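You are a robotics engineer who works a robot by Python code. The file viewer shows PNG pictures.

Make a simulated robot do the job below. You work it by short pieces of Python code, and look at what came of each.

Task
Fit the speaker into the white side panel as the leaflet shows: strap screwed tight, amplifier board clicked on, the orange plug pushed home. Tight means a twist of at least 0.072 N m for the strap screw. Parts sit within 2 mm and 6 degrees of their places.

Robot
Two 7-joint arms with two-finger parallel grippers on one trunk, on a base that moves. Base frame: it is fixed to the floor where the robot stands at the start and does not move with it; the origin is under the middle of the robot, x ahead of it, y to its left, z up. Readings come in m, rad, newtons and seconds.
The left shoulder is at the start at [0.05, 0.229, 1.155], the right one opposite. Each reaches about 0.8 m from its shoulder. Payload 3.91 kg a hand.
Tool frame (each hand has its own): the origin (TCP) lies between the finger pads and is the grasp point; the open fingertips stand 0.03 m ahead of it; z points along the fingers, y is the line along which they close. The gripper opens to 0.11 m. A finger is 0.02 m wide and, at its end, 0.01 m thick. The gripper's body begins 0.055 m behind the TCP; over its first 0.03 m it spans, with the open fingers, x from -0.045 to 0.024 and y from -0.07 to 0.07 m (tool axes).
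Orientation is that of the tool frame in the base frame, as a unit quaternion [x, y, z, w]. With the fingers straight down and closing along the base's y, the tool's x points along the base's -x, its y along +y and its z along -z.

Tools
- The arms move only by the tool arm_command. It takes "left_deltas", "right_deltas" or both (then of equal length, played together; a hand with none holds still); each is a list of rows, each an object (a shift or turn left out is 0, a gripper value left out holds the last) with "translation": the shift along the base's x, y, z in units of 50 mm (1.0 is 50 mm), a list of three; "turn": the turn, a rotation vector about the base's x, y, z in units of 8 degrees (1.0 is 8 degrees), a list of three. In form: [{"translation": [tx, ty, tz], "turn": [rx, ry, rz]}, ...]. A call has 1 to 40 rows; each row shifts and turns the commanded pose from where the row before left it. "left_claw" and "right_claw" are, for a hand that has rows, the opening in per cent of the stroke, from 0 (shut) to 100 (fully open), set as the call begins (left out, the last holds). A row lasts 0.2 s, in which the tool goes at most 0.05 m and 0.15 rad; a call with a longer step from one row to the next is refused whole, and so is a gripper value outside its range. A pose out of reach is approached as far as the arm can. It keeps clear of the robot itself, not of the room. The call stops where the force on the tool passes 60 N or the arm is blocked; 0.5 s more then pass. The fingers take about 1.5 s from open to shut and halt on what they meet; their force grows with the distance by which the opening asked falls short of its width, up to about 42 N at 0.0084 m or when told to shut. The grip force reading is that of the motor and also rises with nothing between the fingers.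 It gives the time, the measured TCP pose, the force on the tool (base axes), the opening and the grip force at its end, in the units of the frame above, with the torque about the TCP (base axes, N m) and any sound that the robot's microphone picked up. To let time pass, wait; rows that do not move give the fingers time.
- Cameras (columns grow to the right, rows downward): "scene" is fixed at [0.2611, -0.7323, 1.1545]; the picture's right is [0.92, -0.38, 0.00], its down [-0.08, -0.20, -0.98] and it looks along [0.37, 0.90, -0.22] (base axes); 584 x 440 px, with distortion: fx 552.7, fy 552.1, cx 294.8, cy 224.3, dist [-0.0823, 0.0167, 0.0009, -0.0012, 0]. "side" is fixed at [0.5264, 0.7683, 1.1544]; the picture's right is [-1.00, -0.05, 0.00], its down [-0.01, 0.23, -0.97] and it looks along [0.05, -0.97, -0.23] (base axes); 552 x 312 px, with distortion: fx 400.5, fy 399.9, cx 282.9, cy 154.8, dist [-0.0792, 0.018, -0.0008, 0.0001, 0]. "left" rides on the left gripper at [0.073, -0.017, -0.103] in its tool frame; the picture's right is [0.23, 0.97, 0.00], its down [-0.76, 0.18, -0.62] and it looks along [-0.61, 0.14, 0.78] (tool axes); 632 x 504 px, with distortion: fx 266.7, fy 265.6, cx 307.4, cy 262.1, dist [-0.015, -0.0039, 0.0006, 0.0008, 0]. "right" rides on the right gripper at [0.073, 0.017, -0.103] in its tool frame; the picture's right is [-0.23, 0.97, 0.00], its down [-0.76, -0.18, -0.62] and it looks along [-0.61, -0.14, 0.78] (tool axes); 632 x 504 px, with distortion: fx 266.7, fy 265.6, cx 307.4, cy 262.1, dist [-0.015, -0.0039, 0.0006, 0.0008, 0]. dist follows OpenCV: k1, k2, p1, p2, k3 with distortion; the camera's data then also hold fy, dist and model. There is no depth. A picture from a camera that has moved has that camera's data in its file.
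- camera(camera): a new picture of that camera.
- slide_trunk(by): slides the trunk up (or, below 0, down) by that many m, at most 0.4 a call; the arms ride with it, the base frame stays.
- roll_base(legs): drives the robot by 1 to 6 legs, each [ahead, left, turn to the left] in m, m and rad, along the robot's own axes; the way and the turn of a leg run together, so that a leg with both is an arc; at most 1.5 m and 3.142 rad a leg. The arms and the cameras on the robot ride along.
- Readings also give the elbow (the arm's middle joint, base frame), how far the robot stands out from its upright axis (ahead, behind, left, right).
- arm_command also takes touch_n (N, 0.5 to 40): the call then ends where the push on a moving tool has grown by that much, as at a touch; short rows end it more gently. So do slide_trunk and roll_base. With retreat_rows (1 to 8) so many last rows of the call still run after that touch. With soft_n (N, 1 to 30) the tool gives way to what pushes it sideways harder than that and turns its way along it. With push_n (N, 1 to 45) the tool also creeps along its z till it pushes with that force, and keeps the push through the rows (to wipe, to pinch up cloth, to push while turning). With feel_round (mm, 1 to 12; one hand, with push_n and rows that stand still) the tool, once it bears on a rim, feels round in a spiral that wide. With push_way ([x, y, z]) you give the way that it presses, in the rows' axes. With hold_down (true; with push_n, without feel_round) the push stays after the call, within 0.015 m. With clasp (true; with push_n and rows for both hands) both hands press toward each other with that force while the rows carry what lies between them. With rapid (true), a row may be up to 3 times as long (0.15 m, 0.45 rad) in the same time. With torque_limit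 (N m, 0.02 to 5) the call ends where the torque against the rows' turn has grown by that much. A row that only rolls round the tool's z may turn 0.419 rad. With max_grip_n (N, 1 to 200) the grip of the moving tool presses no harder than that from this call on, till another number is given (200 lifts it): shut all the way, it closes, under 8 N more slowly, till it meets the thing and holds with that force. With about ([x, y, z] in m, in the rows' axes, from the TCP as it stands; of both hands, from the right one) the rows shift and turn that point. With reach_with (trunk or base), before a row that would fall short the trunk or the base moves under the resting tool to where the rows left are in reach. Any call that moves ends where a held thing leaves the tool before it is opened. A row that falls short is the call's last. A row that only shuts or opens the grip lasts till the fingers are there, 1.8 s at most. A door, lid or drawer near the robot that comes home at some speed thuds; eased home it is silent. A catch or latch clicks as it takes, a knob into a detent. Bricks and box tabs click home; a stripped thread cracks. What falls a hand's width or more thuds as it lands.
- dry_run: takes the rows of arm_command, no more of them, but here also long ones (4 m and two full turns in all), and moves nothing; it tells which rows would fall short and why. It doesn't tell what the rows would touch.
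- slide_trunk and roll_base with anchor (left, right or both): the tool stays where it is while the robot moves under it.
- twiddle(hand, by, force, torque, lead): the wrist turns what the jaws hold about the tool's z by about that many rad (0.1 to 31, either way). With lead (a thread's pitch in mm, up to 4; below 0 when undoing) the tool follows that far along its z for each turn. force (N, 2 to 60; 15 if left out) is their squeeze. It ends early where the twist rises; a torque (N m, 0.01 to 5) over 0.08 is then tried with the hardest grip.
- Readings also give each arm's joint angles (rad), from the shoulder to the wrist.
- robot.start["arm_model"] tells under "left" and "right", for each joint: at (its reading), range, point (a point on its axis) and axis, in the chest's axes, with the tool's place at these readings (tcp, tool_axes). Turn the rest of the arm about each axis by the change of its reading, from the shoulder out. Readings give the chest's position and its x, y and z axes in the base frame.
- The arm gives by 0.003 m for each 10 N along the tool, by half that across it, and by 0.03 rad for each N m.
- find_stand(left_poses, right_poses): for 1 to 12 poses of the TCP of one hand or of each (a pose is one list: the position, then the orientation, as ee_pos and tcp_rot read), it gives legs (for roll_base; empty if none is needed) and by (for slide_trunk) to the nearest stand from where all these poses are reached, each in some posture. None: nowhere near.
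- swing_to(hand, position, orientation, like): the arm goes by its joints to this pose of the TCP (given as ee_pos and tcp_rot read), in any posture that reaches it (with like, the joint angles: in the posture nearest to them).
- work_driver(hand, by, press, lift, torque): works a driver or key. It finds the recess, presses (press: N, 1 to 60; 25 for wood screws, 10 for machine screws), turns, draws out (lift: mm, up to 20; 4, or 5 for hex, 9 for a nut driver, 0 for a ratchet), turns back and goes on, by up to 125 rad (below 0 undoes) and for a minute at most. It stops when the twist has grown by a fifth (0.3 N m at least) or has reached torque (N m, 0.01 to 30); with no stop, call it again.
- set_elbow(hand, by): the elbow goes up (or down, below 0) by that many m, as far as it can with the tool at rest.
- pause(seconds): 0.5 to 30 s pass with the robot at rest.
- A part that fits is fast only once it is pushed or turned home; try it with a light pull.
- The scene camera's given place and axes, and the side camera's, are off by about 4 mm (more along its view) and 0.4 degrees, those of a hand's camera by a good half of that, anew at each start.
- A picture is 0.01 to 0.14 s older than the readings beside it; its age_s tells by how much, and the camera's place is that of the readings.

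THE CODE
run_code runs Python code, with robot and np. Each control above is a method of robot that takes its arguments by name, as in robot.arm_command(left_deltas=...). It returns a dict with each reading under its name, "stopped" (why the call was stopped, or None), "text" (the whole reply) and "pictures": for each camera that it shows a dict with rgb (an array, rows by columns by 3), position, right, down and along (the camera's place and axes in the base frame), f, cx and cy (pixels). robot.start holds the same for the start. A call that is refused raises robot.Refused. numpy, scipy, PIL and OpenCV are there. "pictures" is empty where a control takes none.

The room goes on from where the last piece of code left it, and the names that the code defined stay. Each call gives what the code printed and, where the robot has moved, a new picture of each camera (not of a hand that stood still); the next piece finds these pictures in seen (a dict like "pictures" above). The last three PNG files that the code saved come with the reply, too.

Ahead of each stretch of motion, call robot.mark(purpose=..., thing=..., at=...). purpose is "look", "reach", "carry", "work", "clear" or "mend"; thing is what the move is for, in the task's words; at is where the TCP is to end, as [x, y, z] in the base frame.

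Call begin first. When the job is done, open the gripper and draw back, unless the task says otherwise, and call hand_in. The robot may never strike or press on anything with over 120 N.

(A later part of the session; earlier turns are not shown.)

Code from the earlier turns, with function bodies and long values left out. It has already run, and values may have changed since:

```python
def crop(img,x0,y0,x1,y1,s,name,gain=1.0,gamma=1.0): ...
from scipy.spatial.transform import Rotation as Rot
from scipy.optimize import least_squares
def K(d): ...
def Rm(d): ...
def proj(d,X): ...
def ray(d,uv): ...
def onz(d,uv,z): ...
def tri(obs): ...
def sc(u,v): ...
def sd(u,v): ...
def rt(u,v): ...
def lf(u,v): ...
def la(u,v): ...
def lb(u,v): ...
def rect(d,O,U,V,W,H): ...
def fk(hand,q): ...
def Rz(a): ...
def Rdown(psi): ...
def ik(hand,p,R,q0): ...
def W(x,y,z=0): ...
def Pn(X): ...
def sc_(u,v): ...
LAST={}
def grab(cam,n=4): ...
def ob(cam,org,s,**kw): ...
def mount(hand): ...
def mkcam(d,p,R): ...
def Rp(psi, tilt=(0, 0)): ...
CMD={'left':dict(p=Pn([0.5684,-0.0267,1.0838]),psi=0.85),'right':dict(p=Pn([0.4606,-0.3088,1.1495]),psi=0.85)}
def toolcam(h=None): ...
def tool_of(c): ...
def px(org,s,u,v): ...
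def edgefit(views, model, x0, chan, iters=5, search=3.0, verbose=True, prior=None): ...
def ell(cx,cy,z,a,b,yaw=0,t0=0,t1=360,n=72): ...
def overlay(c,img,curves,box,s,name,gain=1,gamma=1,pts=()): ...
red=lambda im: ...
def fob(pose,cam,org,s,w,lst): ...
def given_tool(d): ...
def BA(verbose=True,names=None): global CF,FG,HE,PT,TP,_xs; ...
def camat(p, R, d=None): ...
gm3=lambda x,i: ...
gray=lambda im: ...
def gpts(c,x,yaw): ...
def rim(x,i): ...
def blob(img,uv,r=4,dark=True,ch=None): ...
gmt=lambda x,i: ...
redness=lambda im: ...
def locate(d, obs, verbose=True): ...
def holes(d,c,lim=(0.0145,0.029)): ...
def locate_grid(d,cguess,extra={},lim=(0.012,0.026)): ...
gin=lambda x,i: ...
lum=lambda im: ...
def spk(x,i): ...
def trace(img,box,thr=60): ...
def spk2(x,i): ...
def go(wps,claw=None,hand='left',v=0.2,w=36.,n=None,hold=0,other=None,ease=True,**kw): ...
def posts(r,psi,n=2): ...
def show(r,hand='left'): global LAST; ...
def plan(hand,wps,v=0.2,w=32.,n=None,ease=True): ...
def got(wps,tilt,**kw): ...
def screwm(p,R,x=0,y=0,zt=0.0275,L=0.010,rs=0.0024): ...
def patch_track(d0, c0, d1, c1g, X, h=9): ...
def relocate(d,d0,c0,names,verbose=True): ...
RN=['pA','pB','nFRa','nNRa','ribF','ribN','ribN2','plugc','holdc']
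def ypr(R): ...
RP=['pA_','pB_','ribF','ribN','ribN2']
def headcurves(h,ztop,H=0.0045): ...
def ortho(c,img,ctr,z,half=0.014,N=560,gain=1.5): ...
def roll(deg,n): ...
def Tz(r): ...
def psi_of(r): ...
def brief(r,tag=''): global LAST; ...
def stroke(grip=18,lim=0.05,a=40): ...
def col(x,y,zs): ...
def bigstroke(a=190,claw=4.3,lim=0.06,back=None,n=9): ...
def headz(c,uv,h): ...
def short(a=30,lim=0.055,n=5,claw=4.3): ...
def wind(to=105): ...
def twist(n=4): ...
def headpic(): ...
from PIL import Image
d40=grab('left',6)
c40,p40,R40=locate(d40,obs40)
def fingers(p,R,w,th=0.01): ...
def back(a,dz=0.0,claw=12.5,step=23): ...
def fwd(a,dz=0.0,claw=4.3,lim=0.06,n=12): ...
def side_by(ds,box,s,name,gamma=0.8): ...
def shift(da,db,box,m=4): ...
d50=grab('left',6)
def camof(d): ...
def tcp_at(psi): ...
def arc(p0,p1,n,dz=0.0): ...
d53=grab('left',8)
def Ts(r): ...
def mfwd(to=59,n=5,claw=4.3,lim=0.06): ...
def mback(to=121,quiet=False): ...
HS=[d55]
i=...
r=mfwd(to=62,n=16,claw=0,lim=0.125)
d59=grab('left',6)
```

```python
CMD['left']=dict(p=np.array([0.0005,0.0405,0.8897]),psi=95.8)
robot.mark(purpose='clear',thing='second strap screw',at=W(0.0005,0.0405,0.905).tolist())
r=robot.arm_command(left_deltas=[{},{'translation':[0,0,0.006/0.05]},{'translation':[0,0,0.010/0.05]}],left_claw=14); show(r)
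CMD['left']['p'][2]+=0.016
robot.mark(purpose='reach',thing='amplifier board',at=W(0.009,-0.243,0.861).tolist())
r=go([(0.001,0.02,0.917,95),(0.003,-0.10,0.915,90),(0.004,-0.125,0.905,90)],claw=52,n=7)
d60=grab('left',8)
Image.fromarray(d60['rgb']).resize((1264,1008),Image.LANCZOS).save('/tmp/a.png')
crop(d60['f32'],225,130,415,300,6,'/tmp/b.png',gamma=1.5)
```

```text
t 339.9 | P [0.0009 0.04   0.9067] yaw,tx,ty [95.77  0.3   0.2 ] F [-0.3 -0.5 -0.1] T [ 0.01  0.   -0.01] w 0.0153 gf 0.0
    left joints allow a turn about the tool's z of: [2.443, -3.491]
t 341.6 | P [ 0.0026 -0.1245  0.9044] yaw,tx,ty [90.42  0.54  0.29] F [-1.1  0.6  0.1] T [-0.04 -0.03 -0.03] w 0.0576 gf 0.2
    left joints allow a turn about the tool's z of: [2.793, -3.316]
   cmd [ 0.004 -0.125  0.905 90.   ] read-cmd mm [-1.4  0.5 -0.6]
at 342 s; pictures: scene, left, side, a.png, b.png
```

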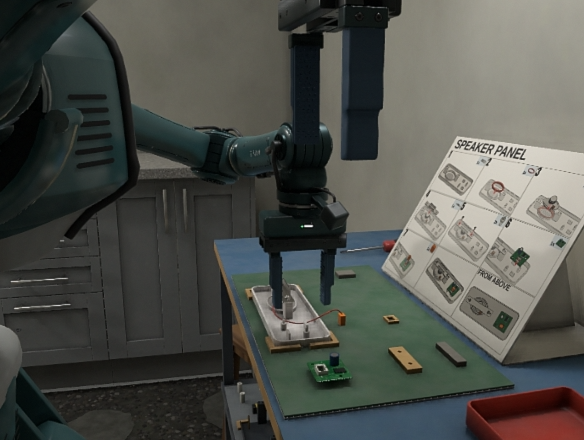

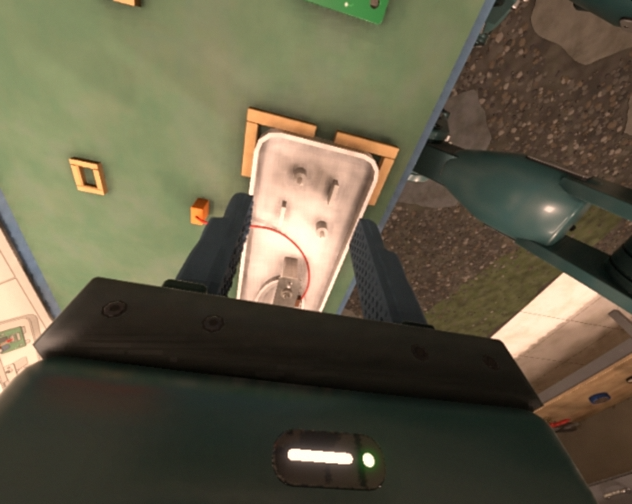

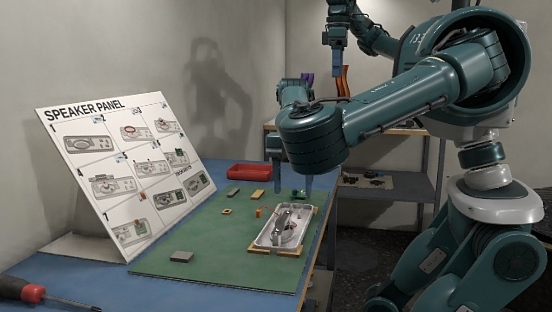

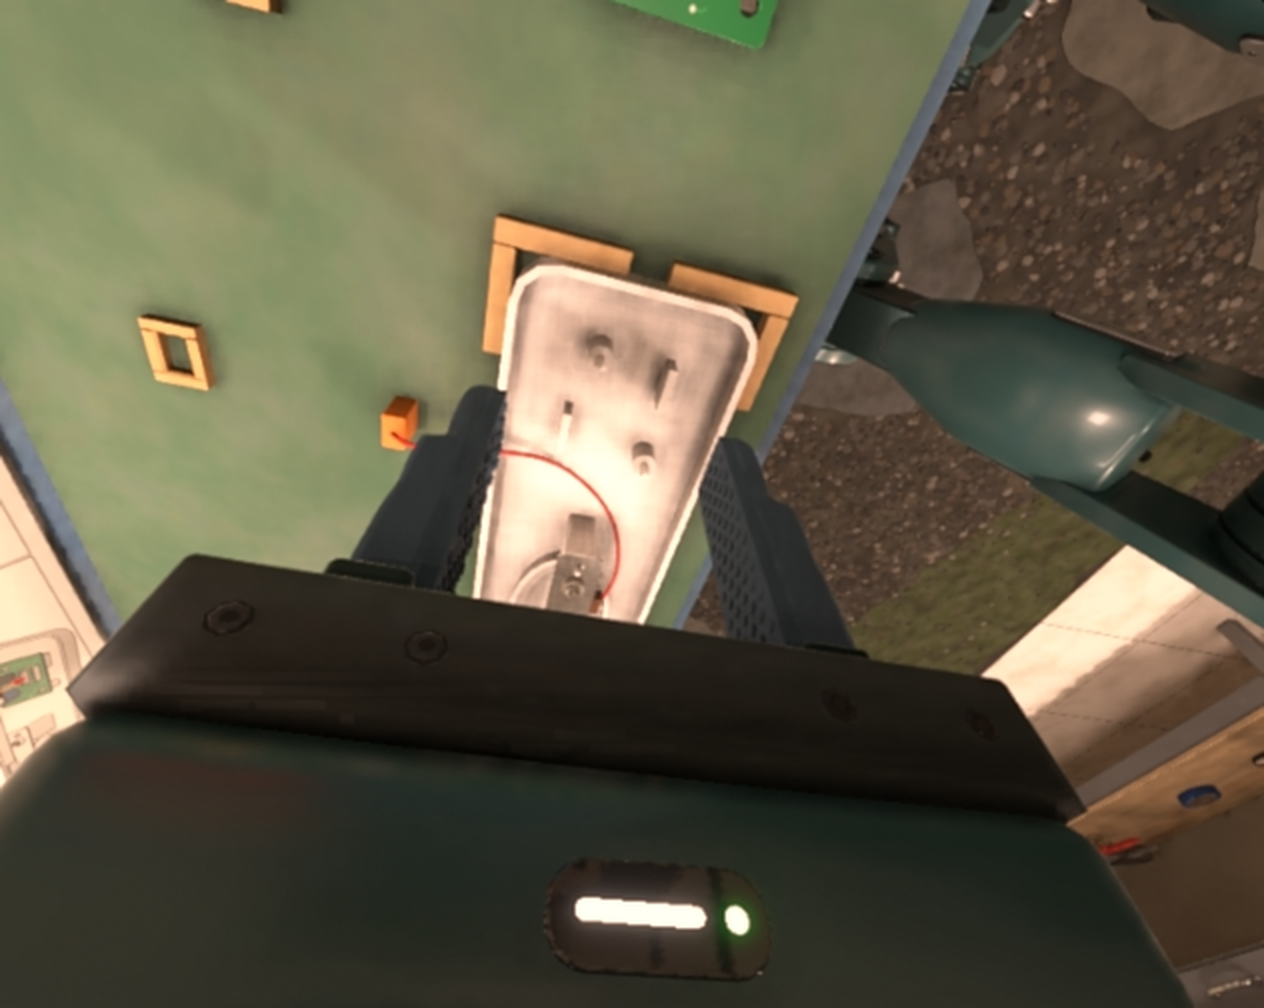

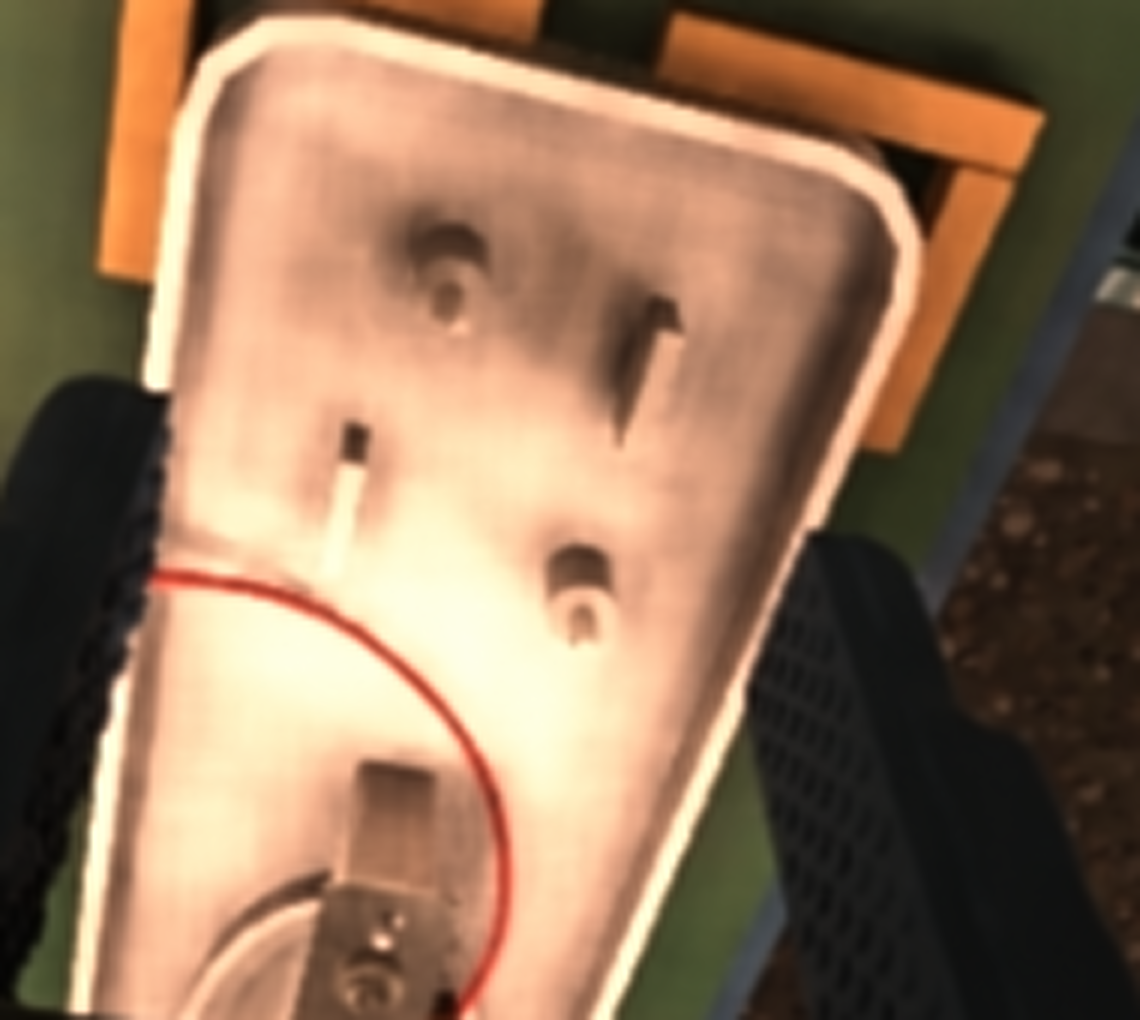

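```python
crop(d60['f32'],232,95,412,220,6,'/tmp/a.png')
cg=camof(d60)
for k in ('nestNR','nestFR','nFRa','nNRa','pA_','pB_','pAt','pBt','ribF','ribN','ribN2','plugc','holdc','bNL','rkNL'): print(k,np.round(proj(cg,PT[k])[0],1),np.round((proj(cg,PT[k])[0]-[232,95]+.5)*6-.5))
crop(d60['f32'],270,155,350,250,12,'/tmp/b.png',gamma=2.0)
crop(d60['f32'],55,145,225,235,7,'/tmp/c.png')
print(RP,RN)
```

```text
nestNR [397.9 148.3] [998. 322.]
nestFR [246.7 107.4] [90. 77.]
nFRa [240.7 175.3] [ 55. 485.]
nNRa [373.5 205.7] [852. 667.]
pA_ [321.1 232.9] [537. 830.]
pB_ [299.4 179.3] [407. 508.]
pAt [322.3 237. ] [545. 854.]
pBt [299.4 183.2] [407. 532.]
ribF [280.4 225.3] [293. 784.]
ribN [335.9 185.6] [626. 546.]
ribN2 [329.9 206.2] [590. 670.]
plugc [191.2 224. ] [-242.  776.]
holdc [103.8 195. ] [-767.  603.]
bNL [379.9  25.7] [ 890. -413.]
rkNL [135.1   7.3] [-579. -524.]
['pA_', 'pB_', 'ribF', 'ribN', 'ribN2'] ['pA', 'pB', 'nFRa', 'nNRa', 'ribF', 'ribN', 'ribN2', 'plugc', 'holdc']
at 342 s; pictures: a.png, b.png, c.png
```

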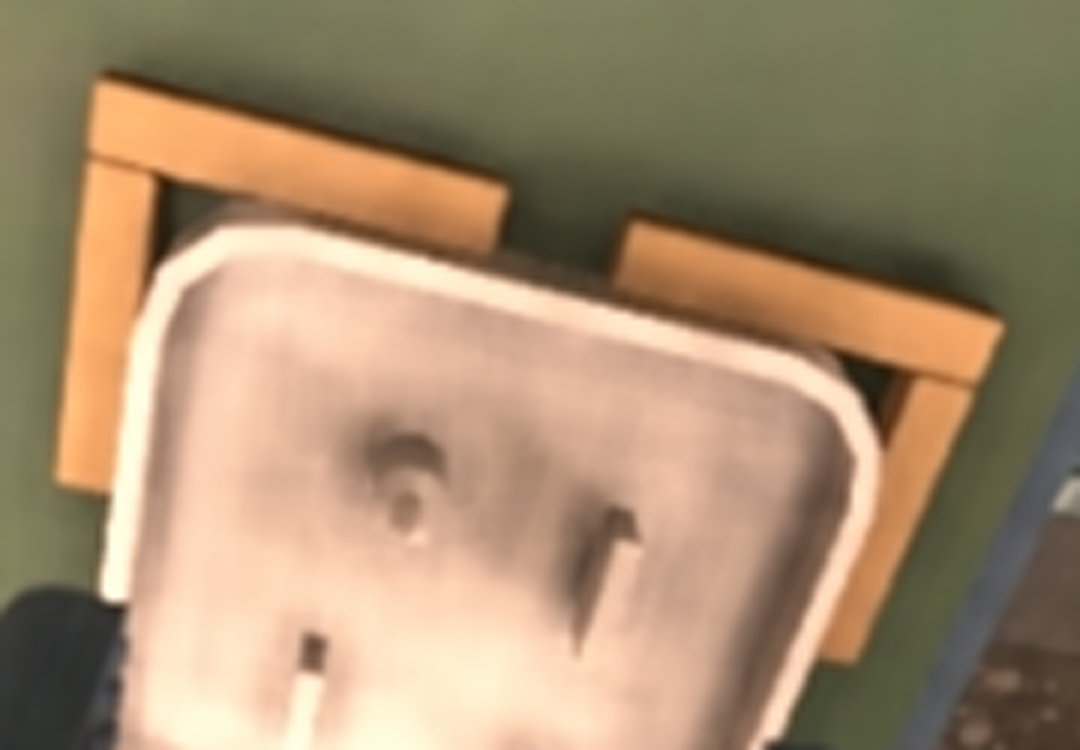

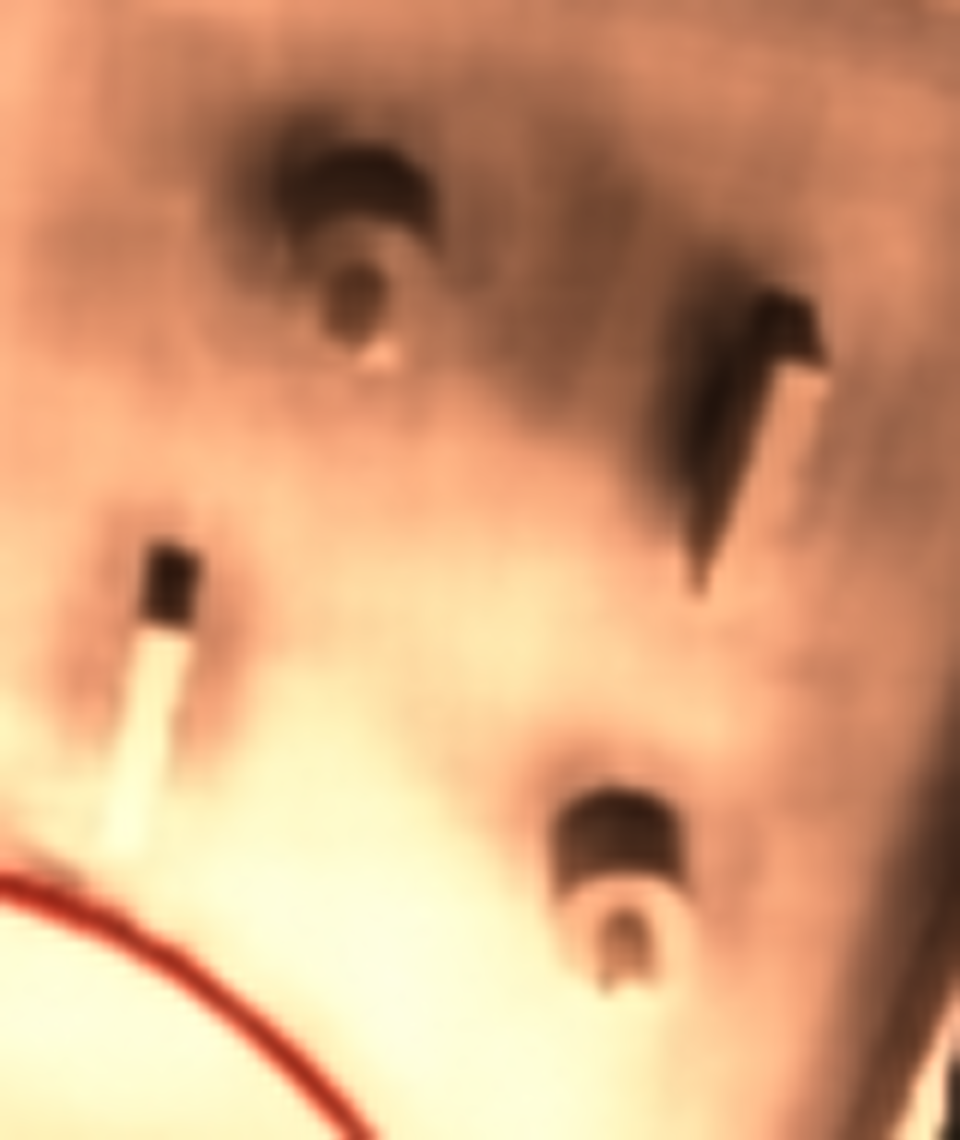

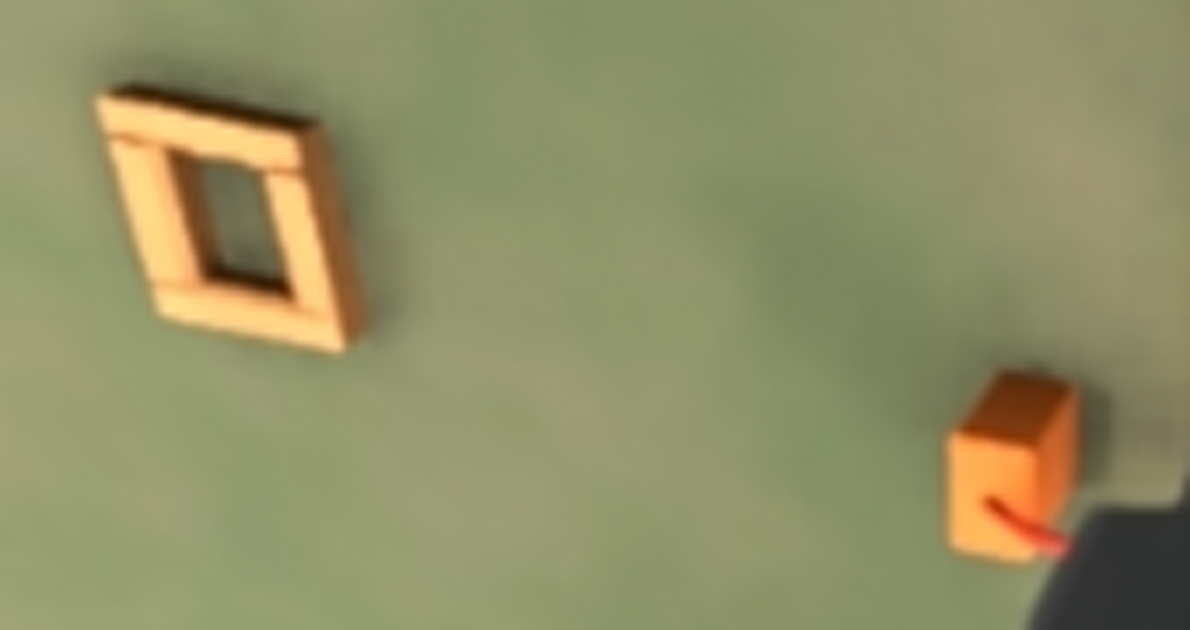

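```python
oa=(232,95); ob_=(270,155); oc=(55,145)
c60,p60,R60=locate(d60,{'nestFR':px(oa,6,96,77),'nestNR':px(oa,6,1004,324),'nFRa':px(oa,6,55,484),'nNRa':px(oa,6,855,666),'holdc':px(oc,7,344,352),'plugc':px(oc,7,950,548)})
print('pA',Pn(onz(c60,px(ob_,12,626,938),0.8385)),'pB',Pn(onz(c60,px(ob_,12,363,290),0.8385)))
print('pAt',Pn(onz(c60,px(ob_,12,635,990),0.8446)),'pBt',Pn(onz(c60,px(ob_,12,370,352),0.8446)))
for k in ('pA','pB','pA_','pB_','pAt','pBt'): print(k,Pn(PT[k]))
print('plug top',[np.round(Pn(onz(c60,px(oc,7,*uv),0.8413)),4).tolist() for uv in ((948,433),(1038,448),(1036,563),(950,548))])
for nm,uv in dict(farwall_in=(132,480),nearwall_in=(795,650),end_in=(520,312)).items(): print(nm,Pn(onz(c60,px(oa,6,*uv),0.839)))
# lead: red ridge in three views
def redpts(d,box):
    x0,y0,x1,y1=box; f=d['f32'][y0:y1,x0:x1]; s=f[...,0]/(f[...,1]+f[...,2]+20)
    m=(s>1.15)&(f[...,1]<0.42*f[...,0]+10)&(f[...,0]>110); v,u=np.nonzero(m); return np.c_[u+x0,v+y0]
L60=redpts(d60,(250,215,320,295)); c50=camof(d50); L50=redpts(d50,(110,165,190,280))
print(len(L60),len(L50))
from scipy.spatial import cKDTree
T=cKDTree(L50)
for uv in L60[np.argsort(L60[:,0])][::max(1,len(L60)//14)]:
    zs=np.arange(0.828,0.86,0.0005); X=np.array([onz(c60,uv,z) for z in zs]); dd=T.query(proj(c50,X))[0]; j=np.argmin(dd)
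    print(uv,np.round(Pn(X[j]),4),round(dd[j],1))
```

```text
tool [ 0.0031 -0.1248  0.9045] [90.5222  0.5615  0.2204] res [[-0.4, -0.3], [-0.3, -0.2], [0.3, -0.0], [-0.0, 0.3], [-0.0, -0.1], [1.0, 1.0]]
pA [-0.0168 -0.0976  0.8385] pB [ 0.0082 -0.1343  0.8385]
pAt [-0.017  -0.0979  0.8446] pBt [ 0.0075 -0.1335  0.8446]
pA [-0.0167 -0.0974  0.8389]
pB [ 0.008 -0.134  0.838]
pA_ [-0.0167 -0.0974  0.8385]
pB_ [ 0.008  -0.134   0.8385]
pAt [-0.0172 -0.0979  0.8446]
pBt [ 0.0079 -0.1339  0.8446]
plug top [[0.077, -0.0989, 0.8413], [0.0685, -0.0992, 0.8413], [0.0687, -0.0857, 0.8413], [0.0772, -0.0855, 0.8413]]
farwall_in [ 0.0375 -0.1303  0.839 ]
nearwall_in [-0.0384 -0.1282  0.839 ]
end_in [ 0.0019 -0.1566  0.839 ]
0 151
at 342 s; pictures: none, as the robot has not moved
```

```python
def redpts(d,box,th=0.62):
    x0,y0,x1,y1=box; f=d['f32'][y0:y1,x0:x1]
    m=(f[...,1]<th*f[...,0])&(f[...,2]<th*f[...,0])&(f[...,0]>150); v,u=np.nonzero(m); return np.c_[u+x0,v+y0]
L60=redpts(d60,(250,215,320,295))
dS=f44scene; 
L50=redpts(d50,(110,165,190,280)); T=cKDTree(L50)
LL=[]
for uv in L60[np.argsort(L60[:,0]+L60[:,1])][::max(1,len(L60)//14)]:
    zs=np.arange(0.828,0.86,0.0005); X=np.array([onz(c60,uv,z) for z in zs]); dd=T.query(proj(c50,X))[0]; j=np.argmin(dd)
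    print(uv,np.round(Pn(X[j]),4),round(dd[j],1))
uv=proj(CF['scene'],W(0.02,-0.1,0.84))[0].astype(int); dS=grab('scene',8); crop(dS['f32'],uv[0]-50,uv[1]-40,uv[0]+50,uv[1]+65,10,'/tmp/a.png',gamma=0.8)
```

```text
[251 225] [ 0.0351 -0.092   0.8385] 0.2
[256 225] [ 0.0317 -0.0919  0.837 ] 0.2
[259 227] [ 0.0293 -0.0904  0.8365] 0.2
[267 228] [ 0.0235 -0.089   0.8335] 0.2
[274 230] [ 0.018  -0.0871  0.8315] 0.4
[283 234] [ 0.0106 -0.0851  0.8315] 6.6
[294 243] [ 0.0003 -0.0774  0.8295] 0.3
[302 254] [-0.0083 -0.0687  0.8305] 0.1
[306 259] [-0.0132 -0.0628  0.8285] 0.2
[308 265] [-0.0164 -0.0567  0.8285] 0.2
[308 271] [-0.0164 -0.0567  0.8365] 0.1
[309 276] [-0.0192 -0.0488  0.8335] 0.1
[308 282] [-0.017  -0.0539  0.847 ] 0.1
[307 288] [-0.0204 -0.0364  0.836 ] 0.2
[303 294] [-0.0185 -0.0291  0.837 ] 0.3
at 342 s; pictures: a.png
```

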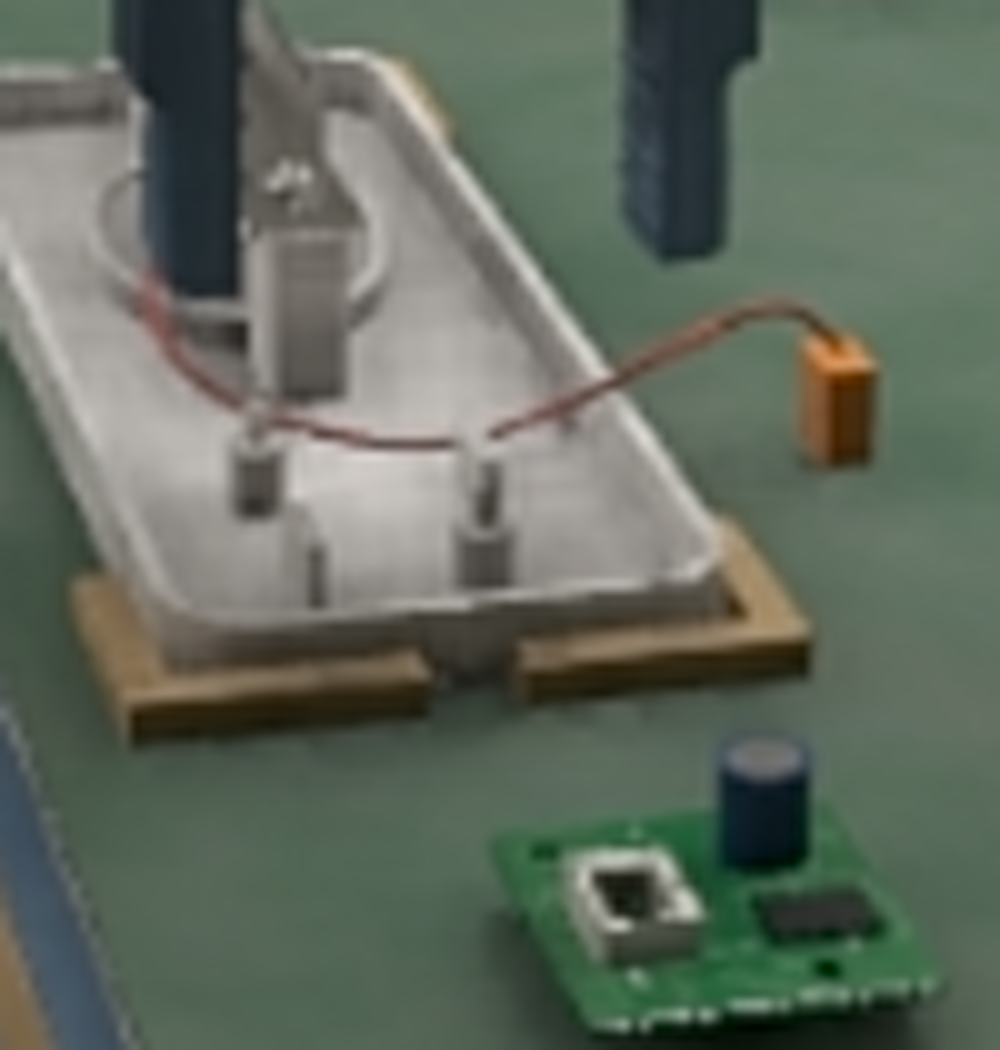

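```python
CMD['left']=dict(p=np.array([0.0033,-0.1248,0.9045]),psi=90.47)
r=got([(0.008,-0.22,0.897,89.9),(0.0092,-0.243,0.884,89.8),(0.0092,-0.243,0.878,89.8)],(-0.5,-0.3),n=6,claw=50)
d61=grab('left',8)
crop(d61['f32'],235,140,385,290,7,'/tmp/a.png')
```

```text
t 343.3 | P [ 0.0092 -0.243   0.8788] yaw,tx,ty [89.68 -0.09  0.07] F [-0.4 -0.3  0.6] T [0.03 0.01 0.  ] w 0.0551 gf 0.1
    left joints allow a turn about the tool's z of: [2.967, -3.316]
   cmd [ 0.0092 -0.243   0.878  89.8   ] read-cmd mm [ 0.  -0.   0.8]
at 343 s; pictures: scene, left, side, a.png
```

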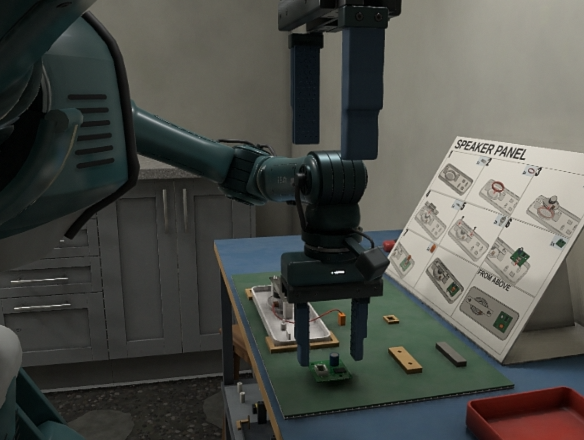

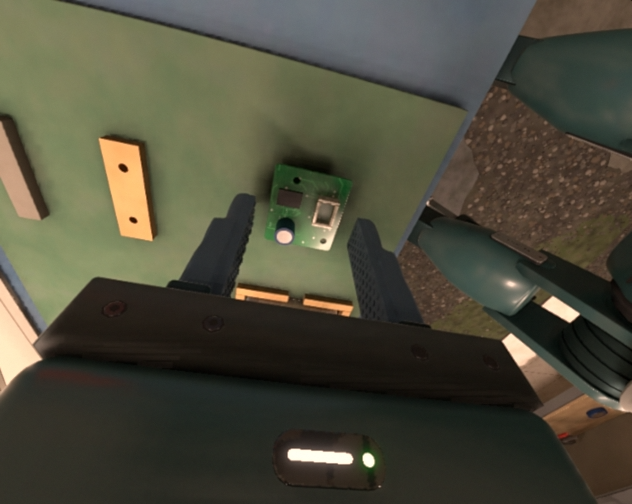

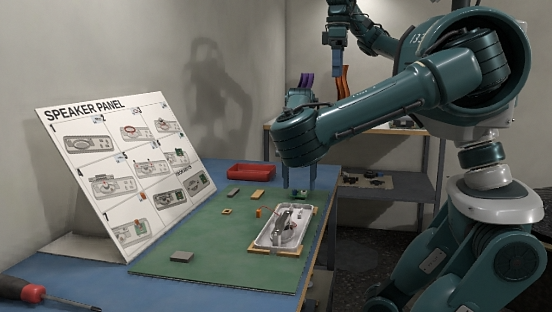

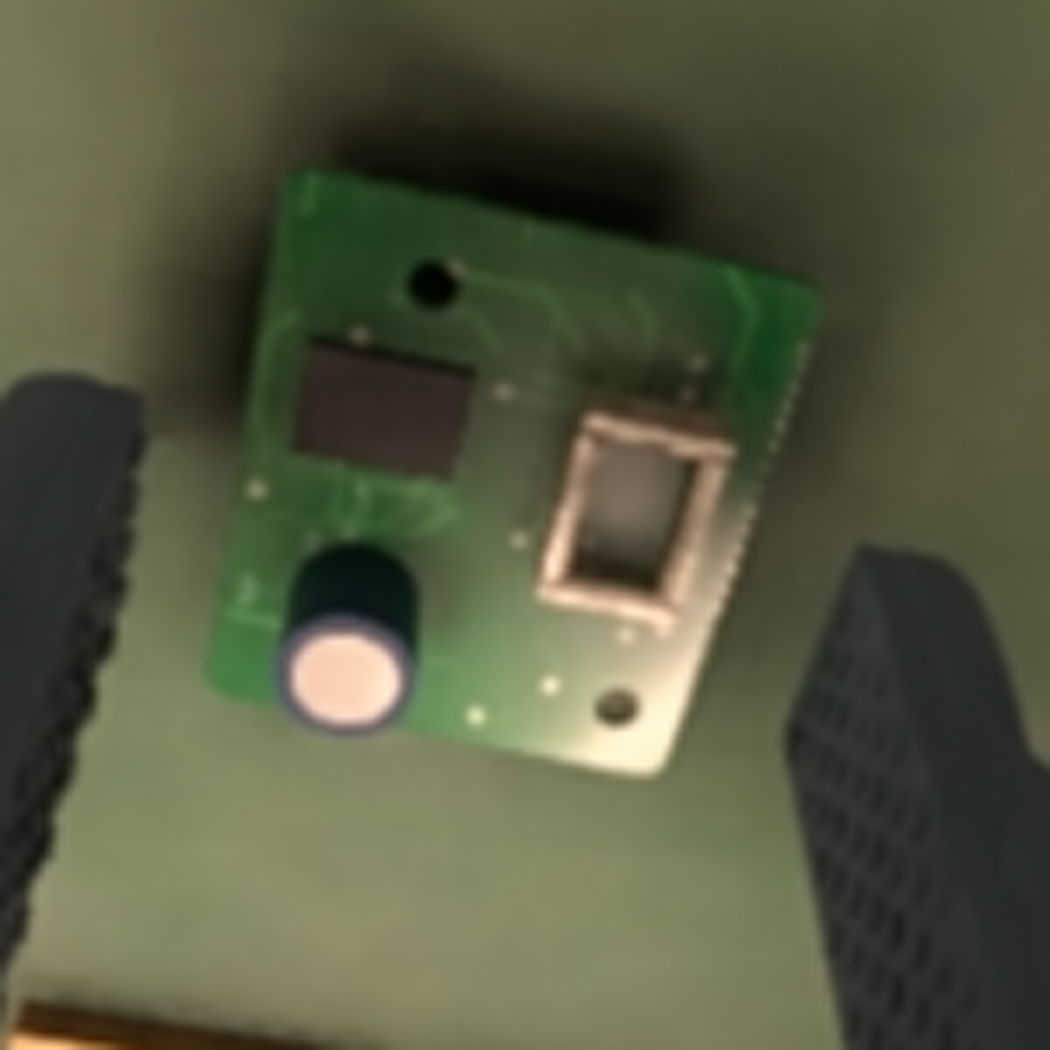

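```python
o=(235,140); print(LAST['left_elbow'])
crop(d61['f32'],90,125,170,250,8,'/tmp/a.png')
cg=camof(d61)
obs={'bh2':px(o,7,432,285),'bh1':px(o,7,618,708),'cap':px(o,7,346,678)}
for k in ('rkFR','rkNR','rkNL','rkFL','nestNR','nestFR'):
    uv,sc_=patch_track(d40 if k[0]=='r' else d60,c40 if k[0]=='r' else c60,d61,cg,PT[k],h=6); print(k,uv,sc_); 
    if sc_>0.8: obs[k]=uv
c61,p61,R61=locate(d61,obs)
def rect(x,i=0):
    cx,cy,a,b,yaw,z=x; R=Rz(yaw); out=[]
    for (p0,p1) in (((-a,-b+.003),(-a,b-.003)),((a,-b+.003),(a,b-.003)),((-a+.003,-b),(a-.003,-b)),((-a+.003,b),(0.0,b))):
        t=np.linspace(0,1,16)[:,None]; P=np.c_[np.array(p0)*(1-t)+np.array(p1)*t,0*t]@R.T+[cx,cy,z]; T=np.tile((P[-1]-P[0])/np.linalg.norm(P[-1]-P[0]),(16,1)); out.append((P,T,0))
    return out
gch=lambda im: (im[...,1]-0.5*im[...,0]-0.5*im[...,2])*3+im.mean(2)
xb=edgefit([(c61,d61['f32']),(c40,d40['f32'])],rect,[0.009,-0.243,0.022,0.025,0,0.835],gch,search=2.0,prior=lambda x:np.array([(x[5]-0.835)/0.0003]))
overlay(c61,d61['f32'],rect(xb),(255,155,360,260),10,'/tmp/b.png',gamma=0.8)
for nm,uv in dict(bh2=(432,285),bh1=(618,708)).items(): print(nm,Pn(onz(c61,px(o,7,*uv),0.835)))
for z in (0.840,0.841,0.842):
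  print(z,'sock outer',[np.round(Pn(onz(c61,px(o,7,*uv),z))[:2],4).tolist() for uv in ((585,410),(738,440),(672,625),(535,598))])
  print(z,'  view40',[np.round(Pn(onz(c40,px((400,190),10,*uv),z))[:2],4).tolist() for uv in ((737,412),(910,455),(748,665),(588,625))])
```

```text
[0.5284, 0.1115, 1.0348]
rkFR [ 98.1909 137.9269] 0.8905969
rkNR [138.2524 145.2688] 0.9439197
rkNL [152.3122 240.8985] 0.93136305
rkFL [119.6012 230.5729] 0.91780907
nestNR [352.9094 306.0883] 0.89792097
nestFR [235.7327 286.6849] 0.8034555
tool [ 0.0098 -0.2431  0.8779] [89.7148 -0.1404  0.0759] res [[-0.4, -0.0], [-0.0, -0.0], [0.2, -0.5], [-0.7, -0.9], [0.1, 0.2], [0.4, -0.2], [1.3, 4.5], [-0.4, 0.3], [0.0, 0.5]]
fit [   8.8368 -242.6218   22.2538   25.2352   -3.3048  834.1067] n 126 mad 0.181
bh2 [ 0.0181 -0.261   0.835 ]
bh1 [-0.007  -0.2248  0.835 ]
0.84 sock outer [[0.0042, -0.2554], [-0.0086, -0.2557], [-0.0082, -0.2375], [0.0041, -0.2375]]
0.84   view40 [[0.004, -0.2555], [-0.0092, -0.2552], [-0.0093, -0.2372], [0.0036, -0.2378]]
0.841 sock outer [[0.0044, -0.2559], [-0.0084, -0.2561], [-0.008, -0.2381], [0.0042, -0.2381]]
0.841   view40 [[0.0048, -0.2559], [-0.0083, -0.2556], [-0.0084, -0.2378], [0.0045, -0.2383]]
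0.842 sock outer [[0.0045, -0.2563], [-0.0082, -0.2565], [-0.0078, -0.2386], [0.0044, -0.2386]]
0.842   view40 [[0.0057, -0.2564], [-0.0073, -0.2561], [-0.0075, -0.2384], [0.0053, -0.2389]]
at 343 s; pictures: a.png, b.png
```

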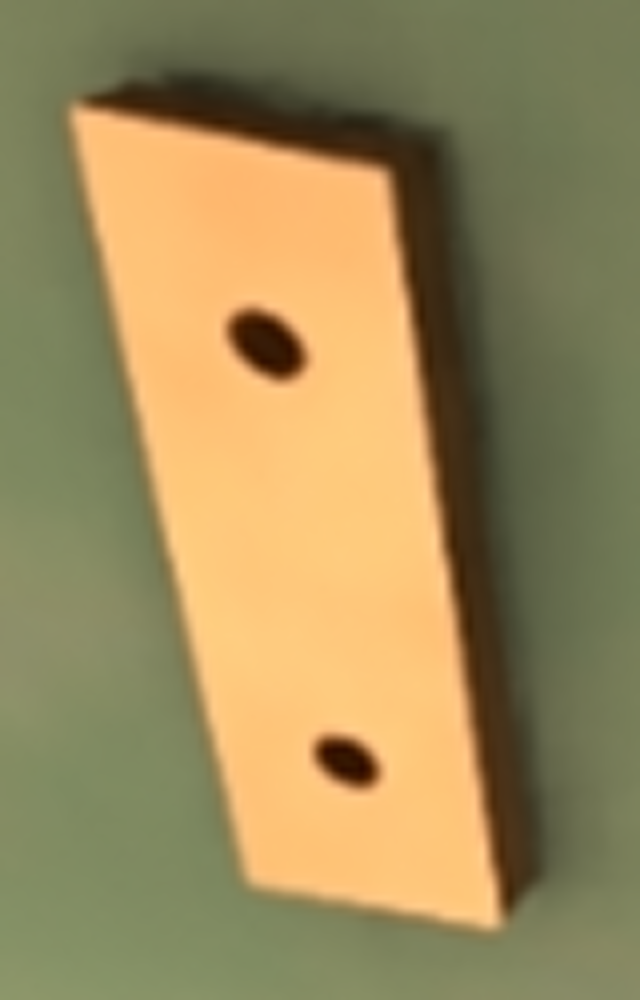

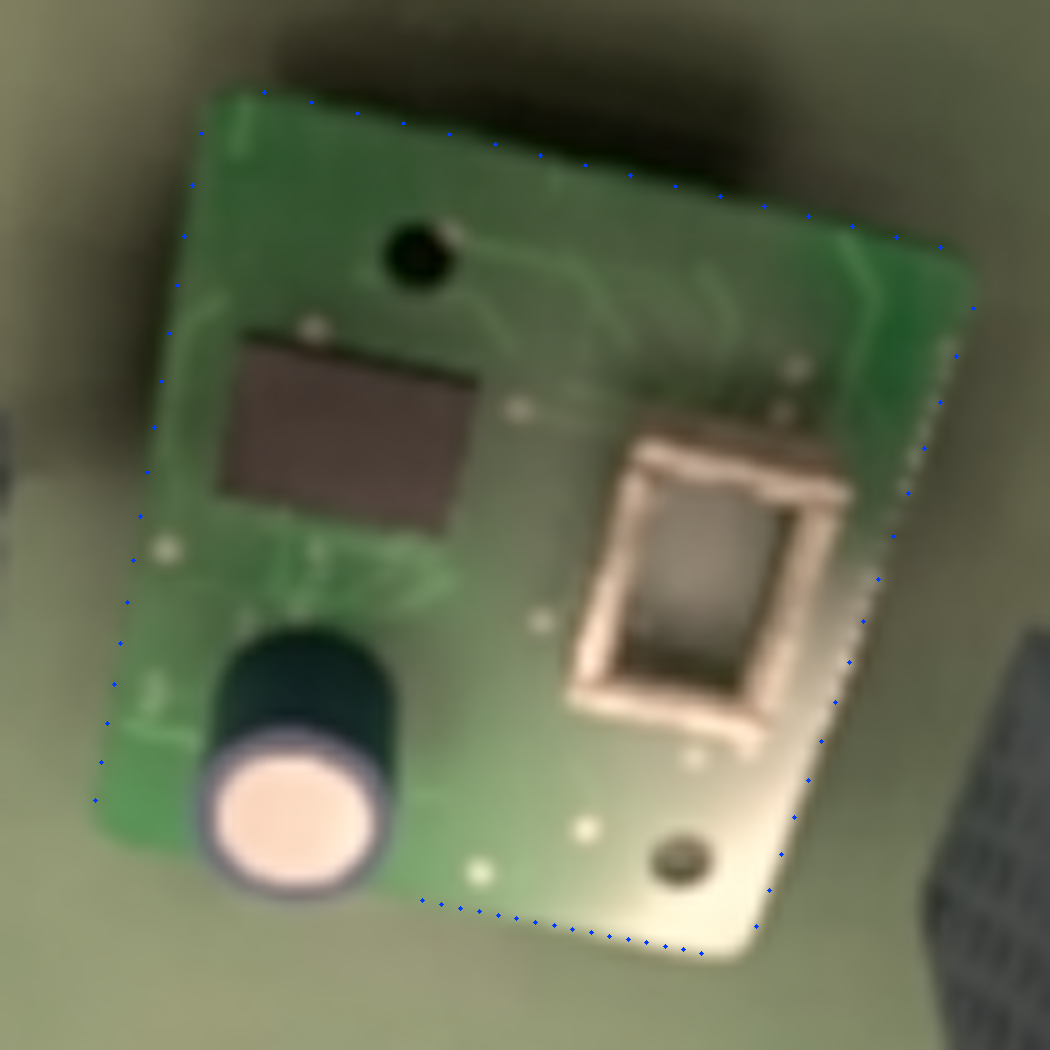

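```python
r=go([(0.0086,-0.2428,0.860,89.85)],n=4,claw=47)
r=robot.arm_command(left_deltas=[{}],left_claw=0,max_grip_n=25); show(r)
d62=grab('left',8)
crop(d62['f32'],235,150,385,290,7,'/tmp/a.png')
```

```text
t 344.5 | P [ 0.0107 -0.2438  0.8583] yaw,tx,ty [89.27 -0.15 -0.17] F [-0.4 -1.  -0.8] T [-0.02 -0.    0.  ] w 0.0521 gf 0.0
    left joints allow a turn about the tool's z of: [2.967, -3.316]
   cmd [ 0.0086 -0.2428  0.86   89.85  ] read-cmd mm [ 2.1 -1.  -1.7]
t 345.7 | P [ 0.0108 -0.2437  0.8583] yaw,tx,ty [89.27 -0.15 -0.17] F [ 0.   0.4 -0.3] T [-0.    0.01 -0.01] w 0.043 gf 23.8
    left joints allow a turn about the tool's z of: [2.967, -3.316]
at 346 s; pictures: scene, left, side, a.png
```

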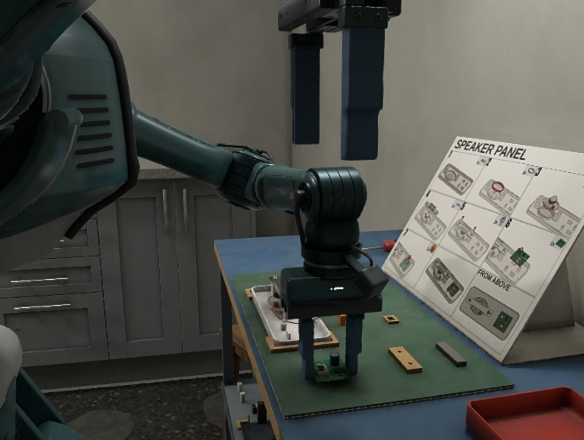

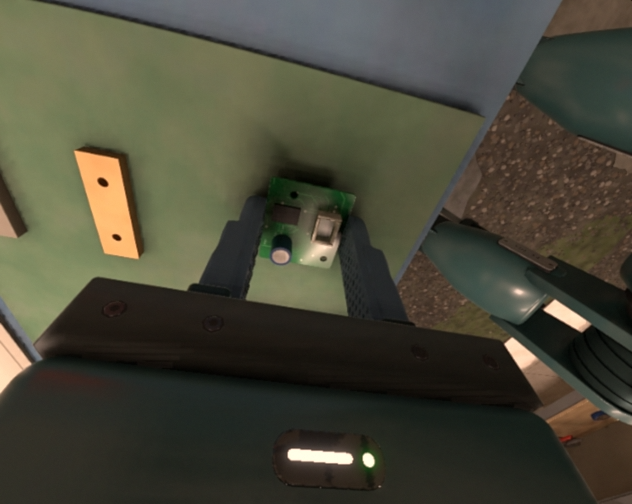

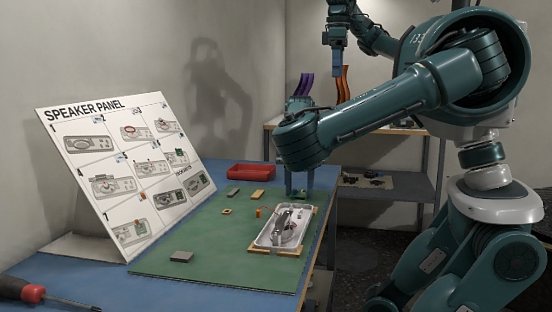

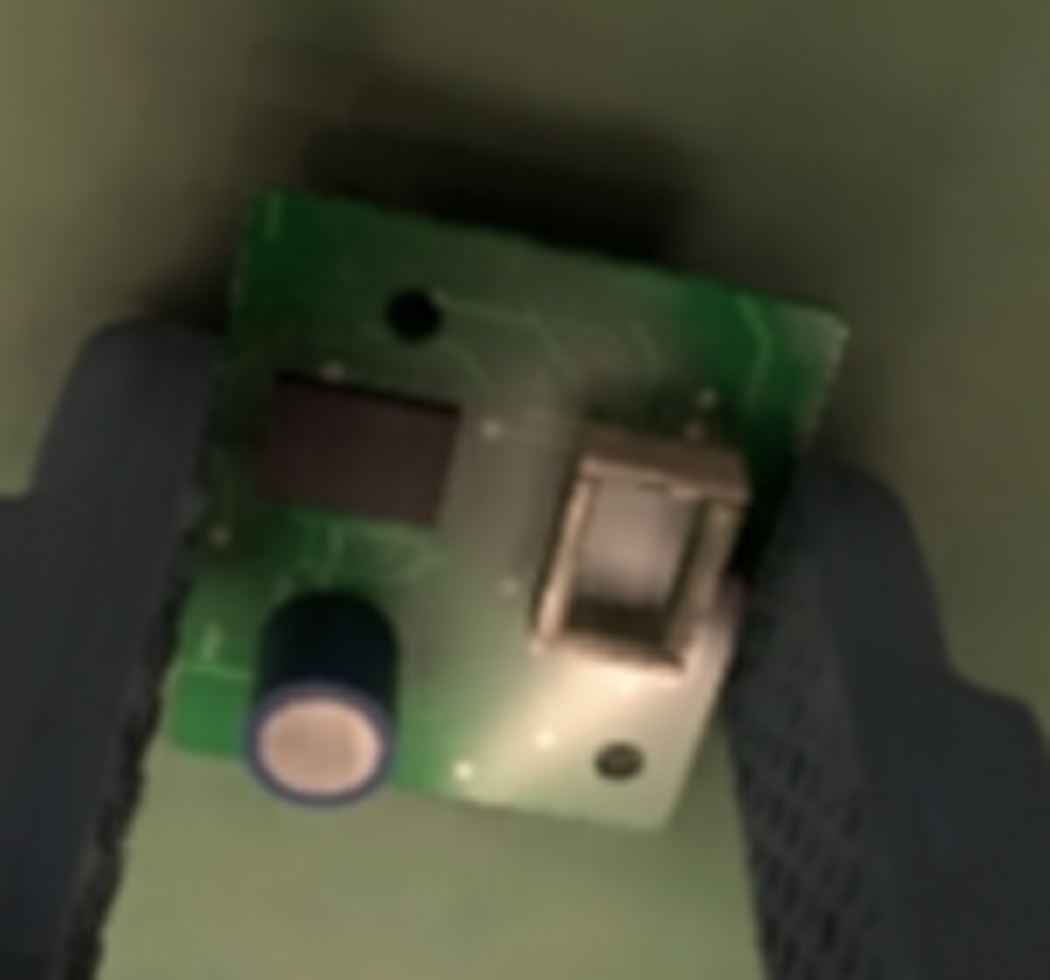

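```python
o=(235,140)
lum=lambda im: im.mean(2)
feat={'h2':((432,285),0.8348,True,4.5),'h1':((618,708),0.8348,True,4),'d1':((359,333),0.835,False,2.5),'d2':((504,391),0.835,False,2.5),'d3':((256,489),0.835,False,2.5),'d4':((519,540),0.835,False,2.5),'d5':((549,685),0.835,False,2.5),'d6':((476,714),0.835,False,2.5),'d7':((698,360),0.835,False,2.5),'cap':((346,678),0.8473,False,10)}
BM={}
for k,(uv,z,dark,rr) in feat.items():
    u=blob(d61['f32'],px(o,7,*uv),r=rr,dark=dark,ch=lum); BM[k]=Pn(onz(c61,u,z)); 
    print(k,np.round(u-px(o,7,*uv),2),BM[k],np.round(proj(c40,W(*BM[k]))[0]-blob(d40['f32'],proj(c40,W(*BM[k]))[0],r=rr*0.8,dark=dark,ch=lum),2))
B0=np.array([0.0088,-0.2426,0.835]); BM={k:v-B0 for k,v in BM.items()}
def boardfit(d,c,x0,use=None,verbose=True,tilt_sd=1.0):
    x=np.array(x0,float); ks=use or list(BM)
    mk=lambda x,k: W(*(x[:3]+Rot.from_rotvec(np.radians(x[3:])).apply(BM[k])))
    for it in range(3):
        uv={k:blob(d['f32'],proj(c,mk(x,k))[0],r=feat[k][3]*(1.15 if it==0 else 1.05),dark=feat[k][2],ch=lum) for k in (ks if it else [q for q in ks if q in('h1','h2','cap')])}
        f=lambda x: np.r_[np.ravel([proj(c,mk(x,k))[0]-uv[k] for k in uv])/0.2,(x[3:5]-x0[3:5])/tilt_sd,(x[2]-x0[2])/0.002]
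        s=least_squares(f,x,loss='soft_l1',x_scale=[1e-3]*3+[1]*3); x=s.x
    if verbose: print('board',np.round(x[:3],4),np.round(x[3:],2),'res',np.round(s.fun[:-3]*0.2,1).tolist())
    return x
cg=camof(d62); obs={}
for k in ('rkFR','rkNR','rkNL','rkFL'):
    uv,sc_=patch_track(d61,c61,d62,cg,PT[k],h=6); obs[k]=proj(cg,PT[k])[0]*0+uv
c62,p62,R62=locate(d62,obs)
xb62=boardfit(d62,c62,np.r_[B0+[0.0008,0,0],0,0,0])
print('in hand',np.round((xb62[:3]-p62)*1e3,2),'yaw rel',xb62[5]-(ypr(R62)[0]-90))
```

```text
h2 [-0.07 -0.02] [ 0.0181 -0.2609  0.8348] [0.02 0.06]
h1 [-0.31 -0.02] [-0.0069 -0.2246  0.8348] [-0.47 -0.54]
d1 [0.13 0.14] [ 0.023  -0.2557  0.835 ] [0.08 0.38]
d2 [0.05 0.12] [ 0.0104 -0.2533  0.835 ] [0.32 0.37]
d3 [0.04 0.05] [ 0.0292 -0.2399  0.835 ] [0.29 0.4 ]
d4 [-0.04  0.06] [ 0.0061 -0.24    0.835 ] [0.32 0.05]
d5 [0.28 0.06] [-0.0003 -0.2259  0.835 ] [0.33 0.44]
d6 [0.04 0.21] [ 0.0057 -0.221   0.835 ] [1.24 4.34]
d7 [-0.2   0.04] [-0.0044 -0.2596  0.835 ] [ 0.11 -0.14]
cap [-0.06  0.12] [ 0.019  -0.2304  0.8473] [-0.43  0.15]
tool [ 0.0093 -0.2437  0.8588] [89.4759 -0.0733 -0.0894] res [[-0.1, 0.0], [0.1, -0.0], [0.1, 0.1], [-0.0, 0.0]]
board [ 0.0091 -0.2429  0.8351] [ 0.   -0.41 -0.01] res [-0.1, 0.2, -0.1, -0.1, -0.2, -0.1, 0.0, 0.1, 0.2, 0.1, 0.3, -0.1, 0.1, 0.5, -0.3, -0.0, 0.1, -0.2, -0.1, -0.1]
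in hand [ -0.16   0.81 -23.68] yaw rel 0.5179169107516777
at 346 s; pictures: none, as the robot has not moved
```

```python
robot.mark(purpose='carry',thing='amplifier board',at=W(-0.0011,-0.1165,0.8638).tolist())
r=go([(0.0086,-0.2428,0.874,89.85),(0.007,-0.225,0.886,89.8),(0.0,-0.135,0.886,89.7),(-0.0014,-0.1162,0.880,89.65),(-0.0014,-0.1162,0.874,89.65)],n=9)
d63=grab('left',8)
crop(d63['f32'],222,100,422,300,5,'/tmp/a.png')
cg=camof(d63); obs={}
for k in ('nestNR','nestFR','nFRa','nNRa','holdc'):
    uv,sc_=patch_track(d60,c60,d63,cg,PT[k],h=7); print(k,uv,sc_)
    if sc_>0.85: obs[k]=uv
c63,p63,R63=locate(d63,obs)
xb63=boardfit(d63,c63,np.r_[p63+[-0.00016,0.0008,-0.0237],0,0,0])
print('in hand',np.round((xb63[:3]-p63)*1e3,2))
for h,pn in (('h1','pA_'),('h2','pB_')): print(h,np.round((xb63[:3]+Rot.from_rotvec(np.radians(xb63[3:])).apply(BM[h])-Pn(PT[pn]))*1e3,2))
```

```text
t 348.0 | P [ 0.0009 -0.1152  0.8742] yaw,tx,ty [89.27 -0.24 -0.1 ] F [-0.7 -0.1  0.5] T [-0.04 -0.01  0.01] w 0.043 gf 22.8
    left joints allow a turn about the tool's z of: [2.793, -3.491]
   cmd [-0.0014 -0.1162  0.874  89.65  ] read-cmd mm [2.3 1.  0.2]
nestNR [416.0489 145.5742] 0.99602866
nestFR [229.1836  98.0965] 0.98381895
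nFRa [226.2067 181.5791] 0.9948643
nNRa [385.579  214.8452] 0.99072
holdc [ 67.6777 207.2078] 0.9874731
tool [-0.0001 -0.1156  0.8734] [89.3951 -0.154  -0.0791] res [[-0.0, -0.1], [0.0, 0.0], [-0.2, -0.1], [0.1, 0.1], [0.1, 0.1]]
board [ 0.008  -0.1239  0.8693] [-4.76 -5.63 -1.53] res [0.1, -2.8, 1.8, 1.5, -2.1, 0.1, -2.2, -7.0, 1.6, 0.7, -6.5, 2.7, -0.0, -0.6, -2.1, -0.0, 0.3, 4.8, 1.4, -1.6]
in hand [ 8.08 -8.28 -4.07]
h1 [ 9.72 -8.32 27.63]
h2 [ 8.68 -8.42 33.06]
at 348 s; pictures: scene, left, side, a.png
```

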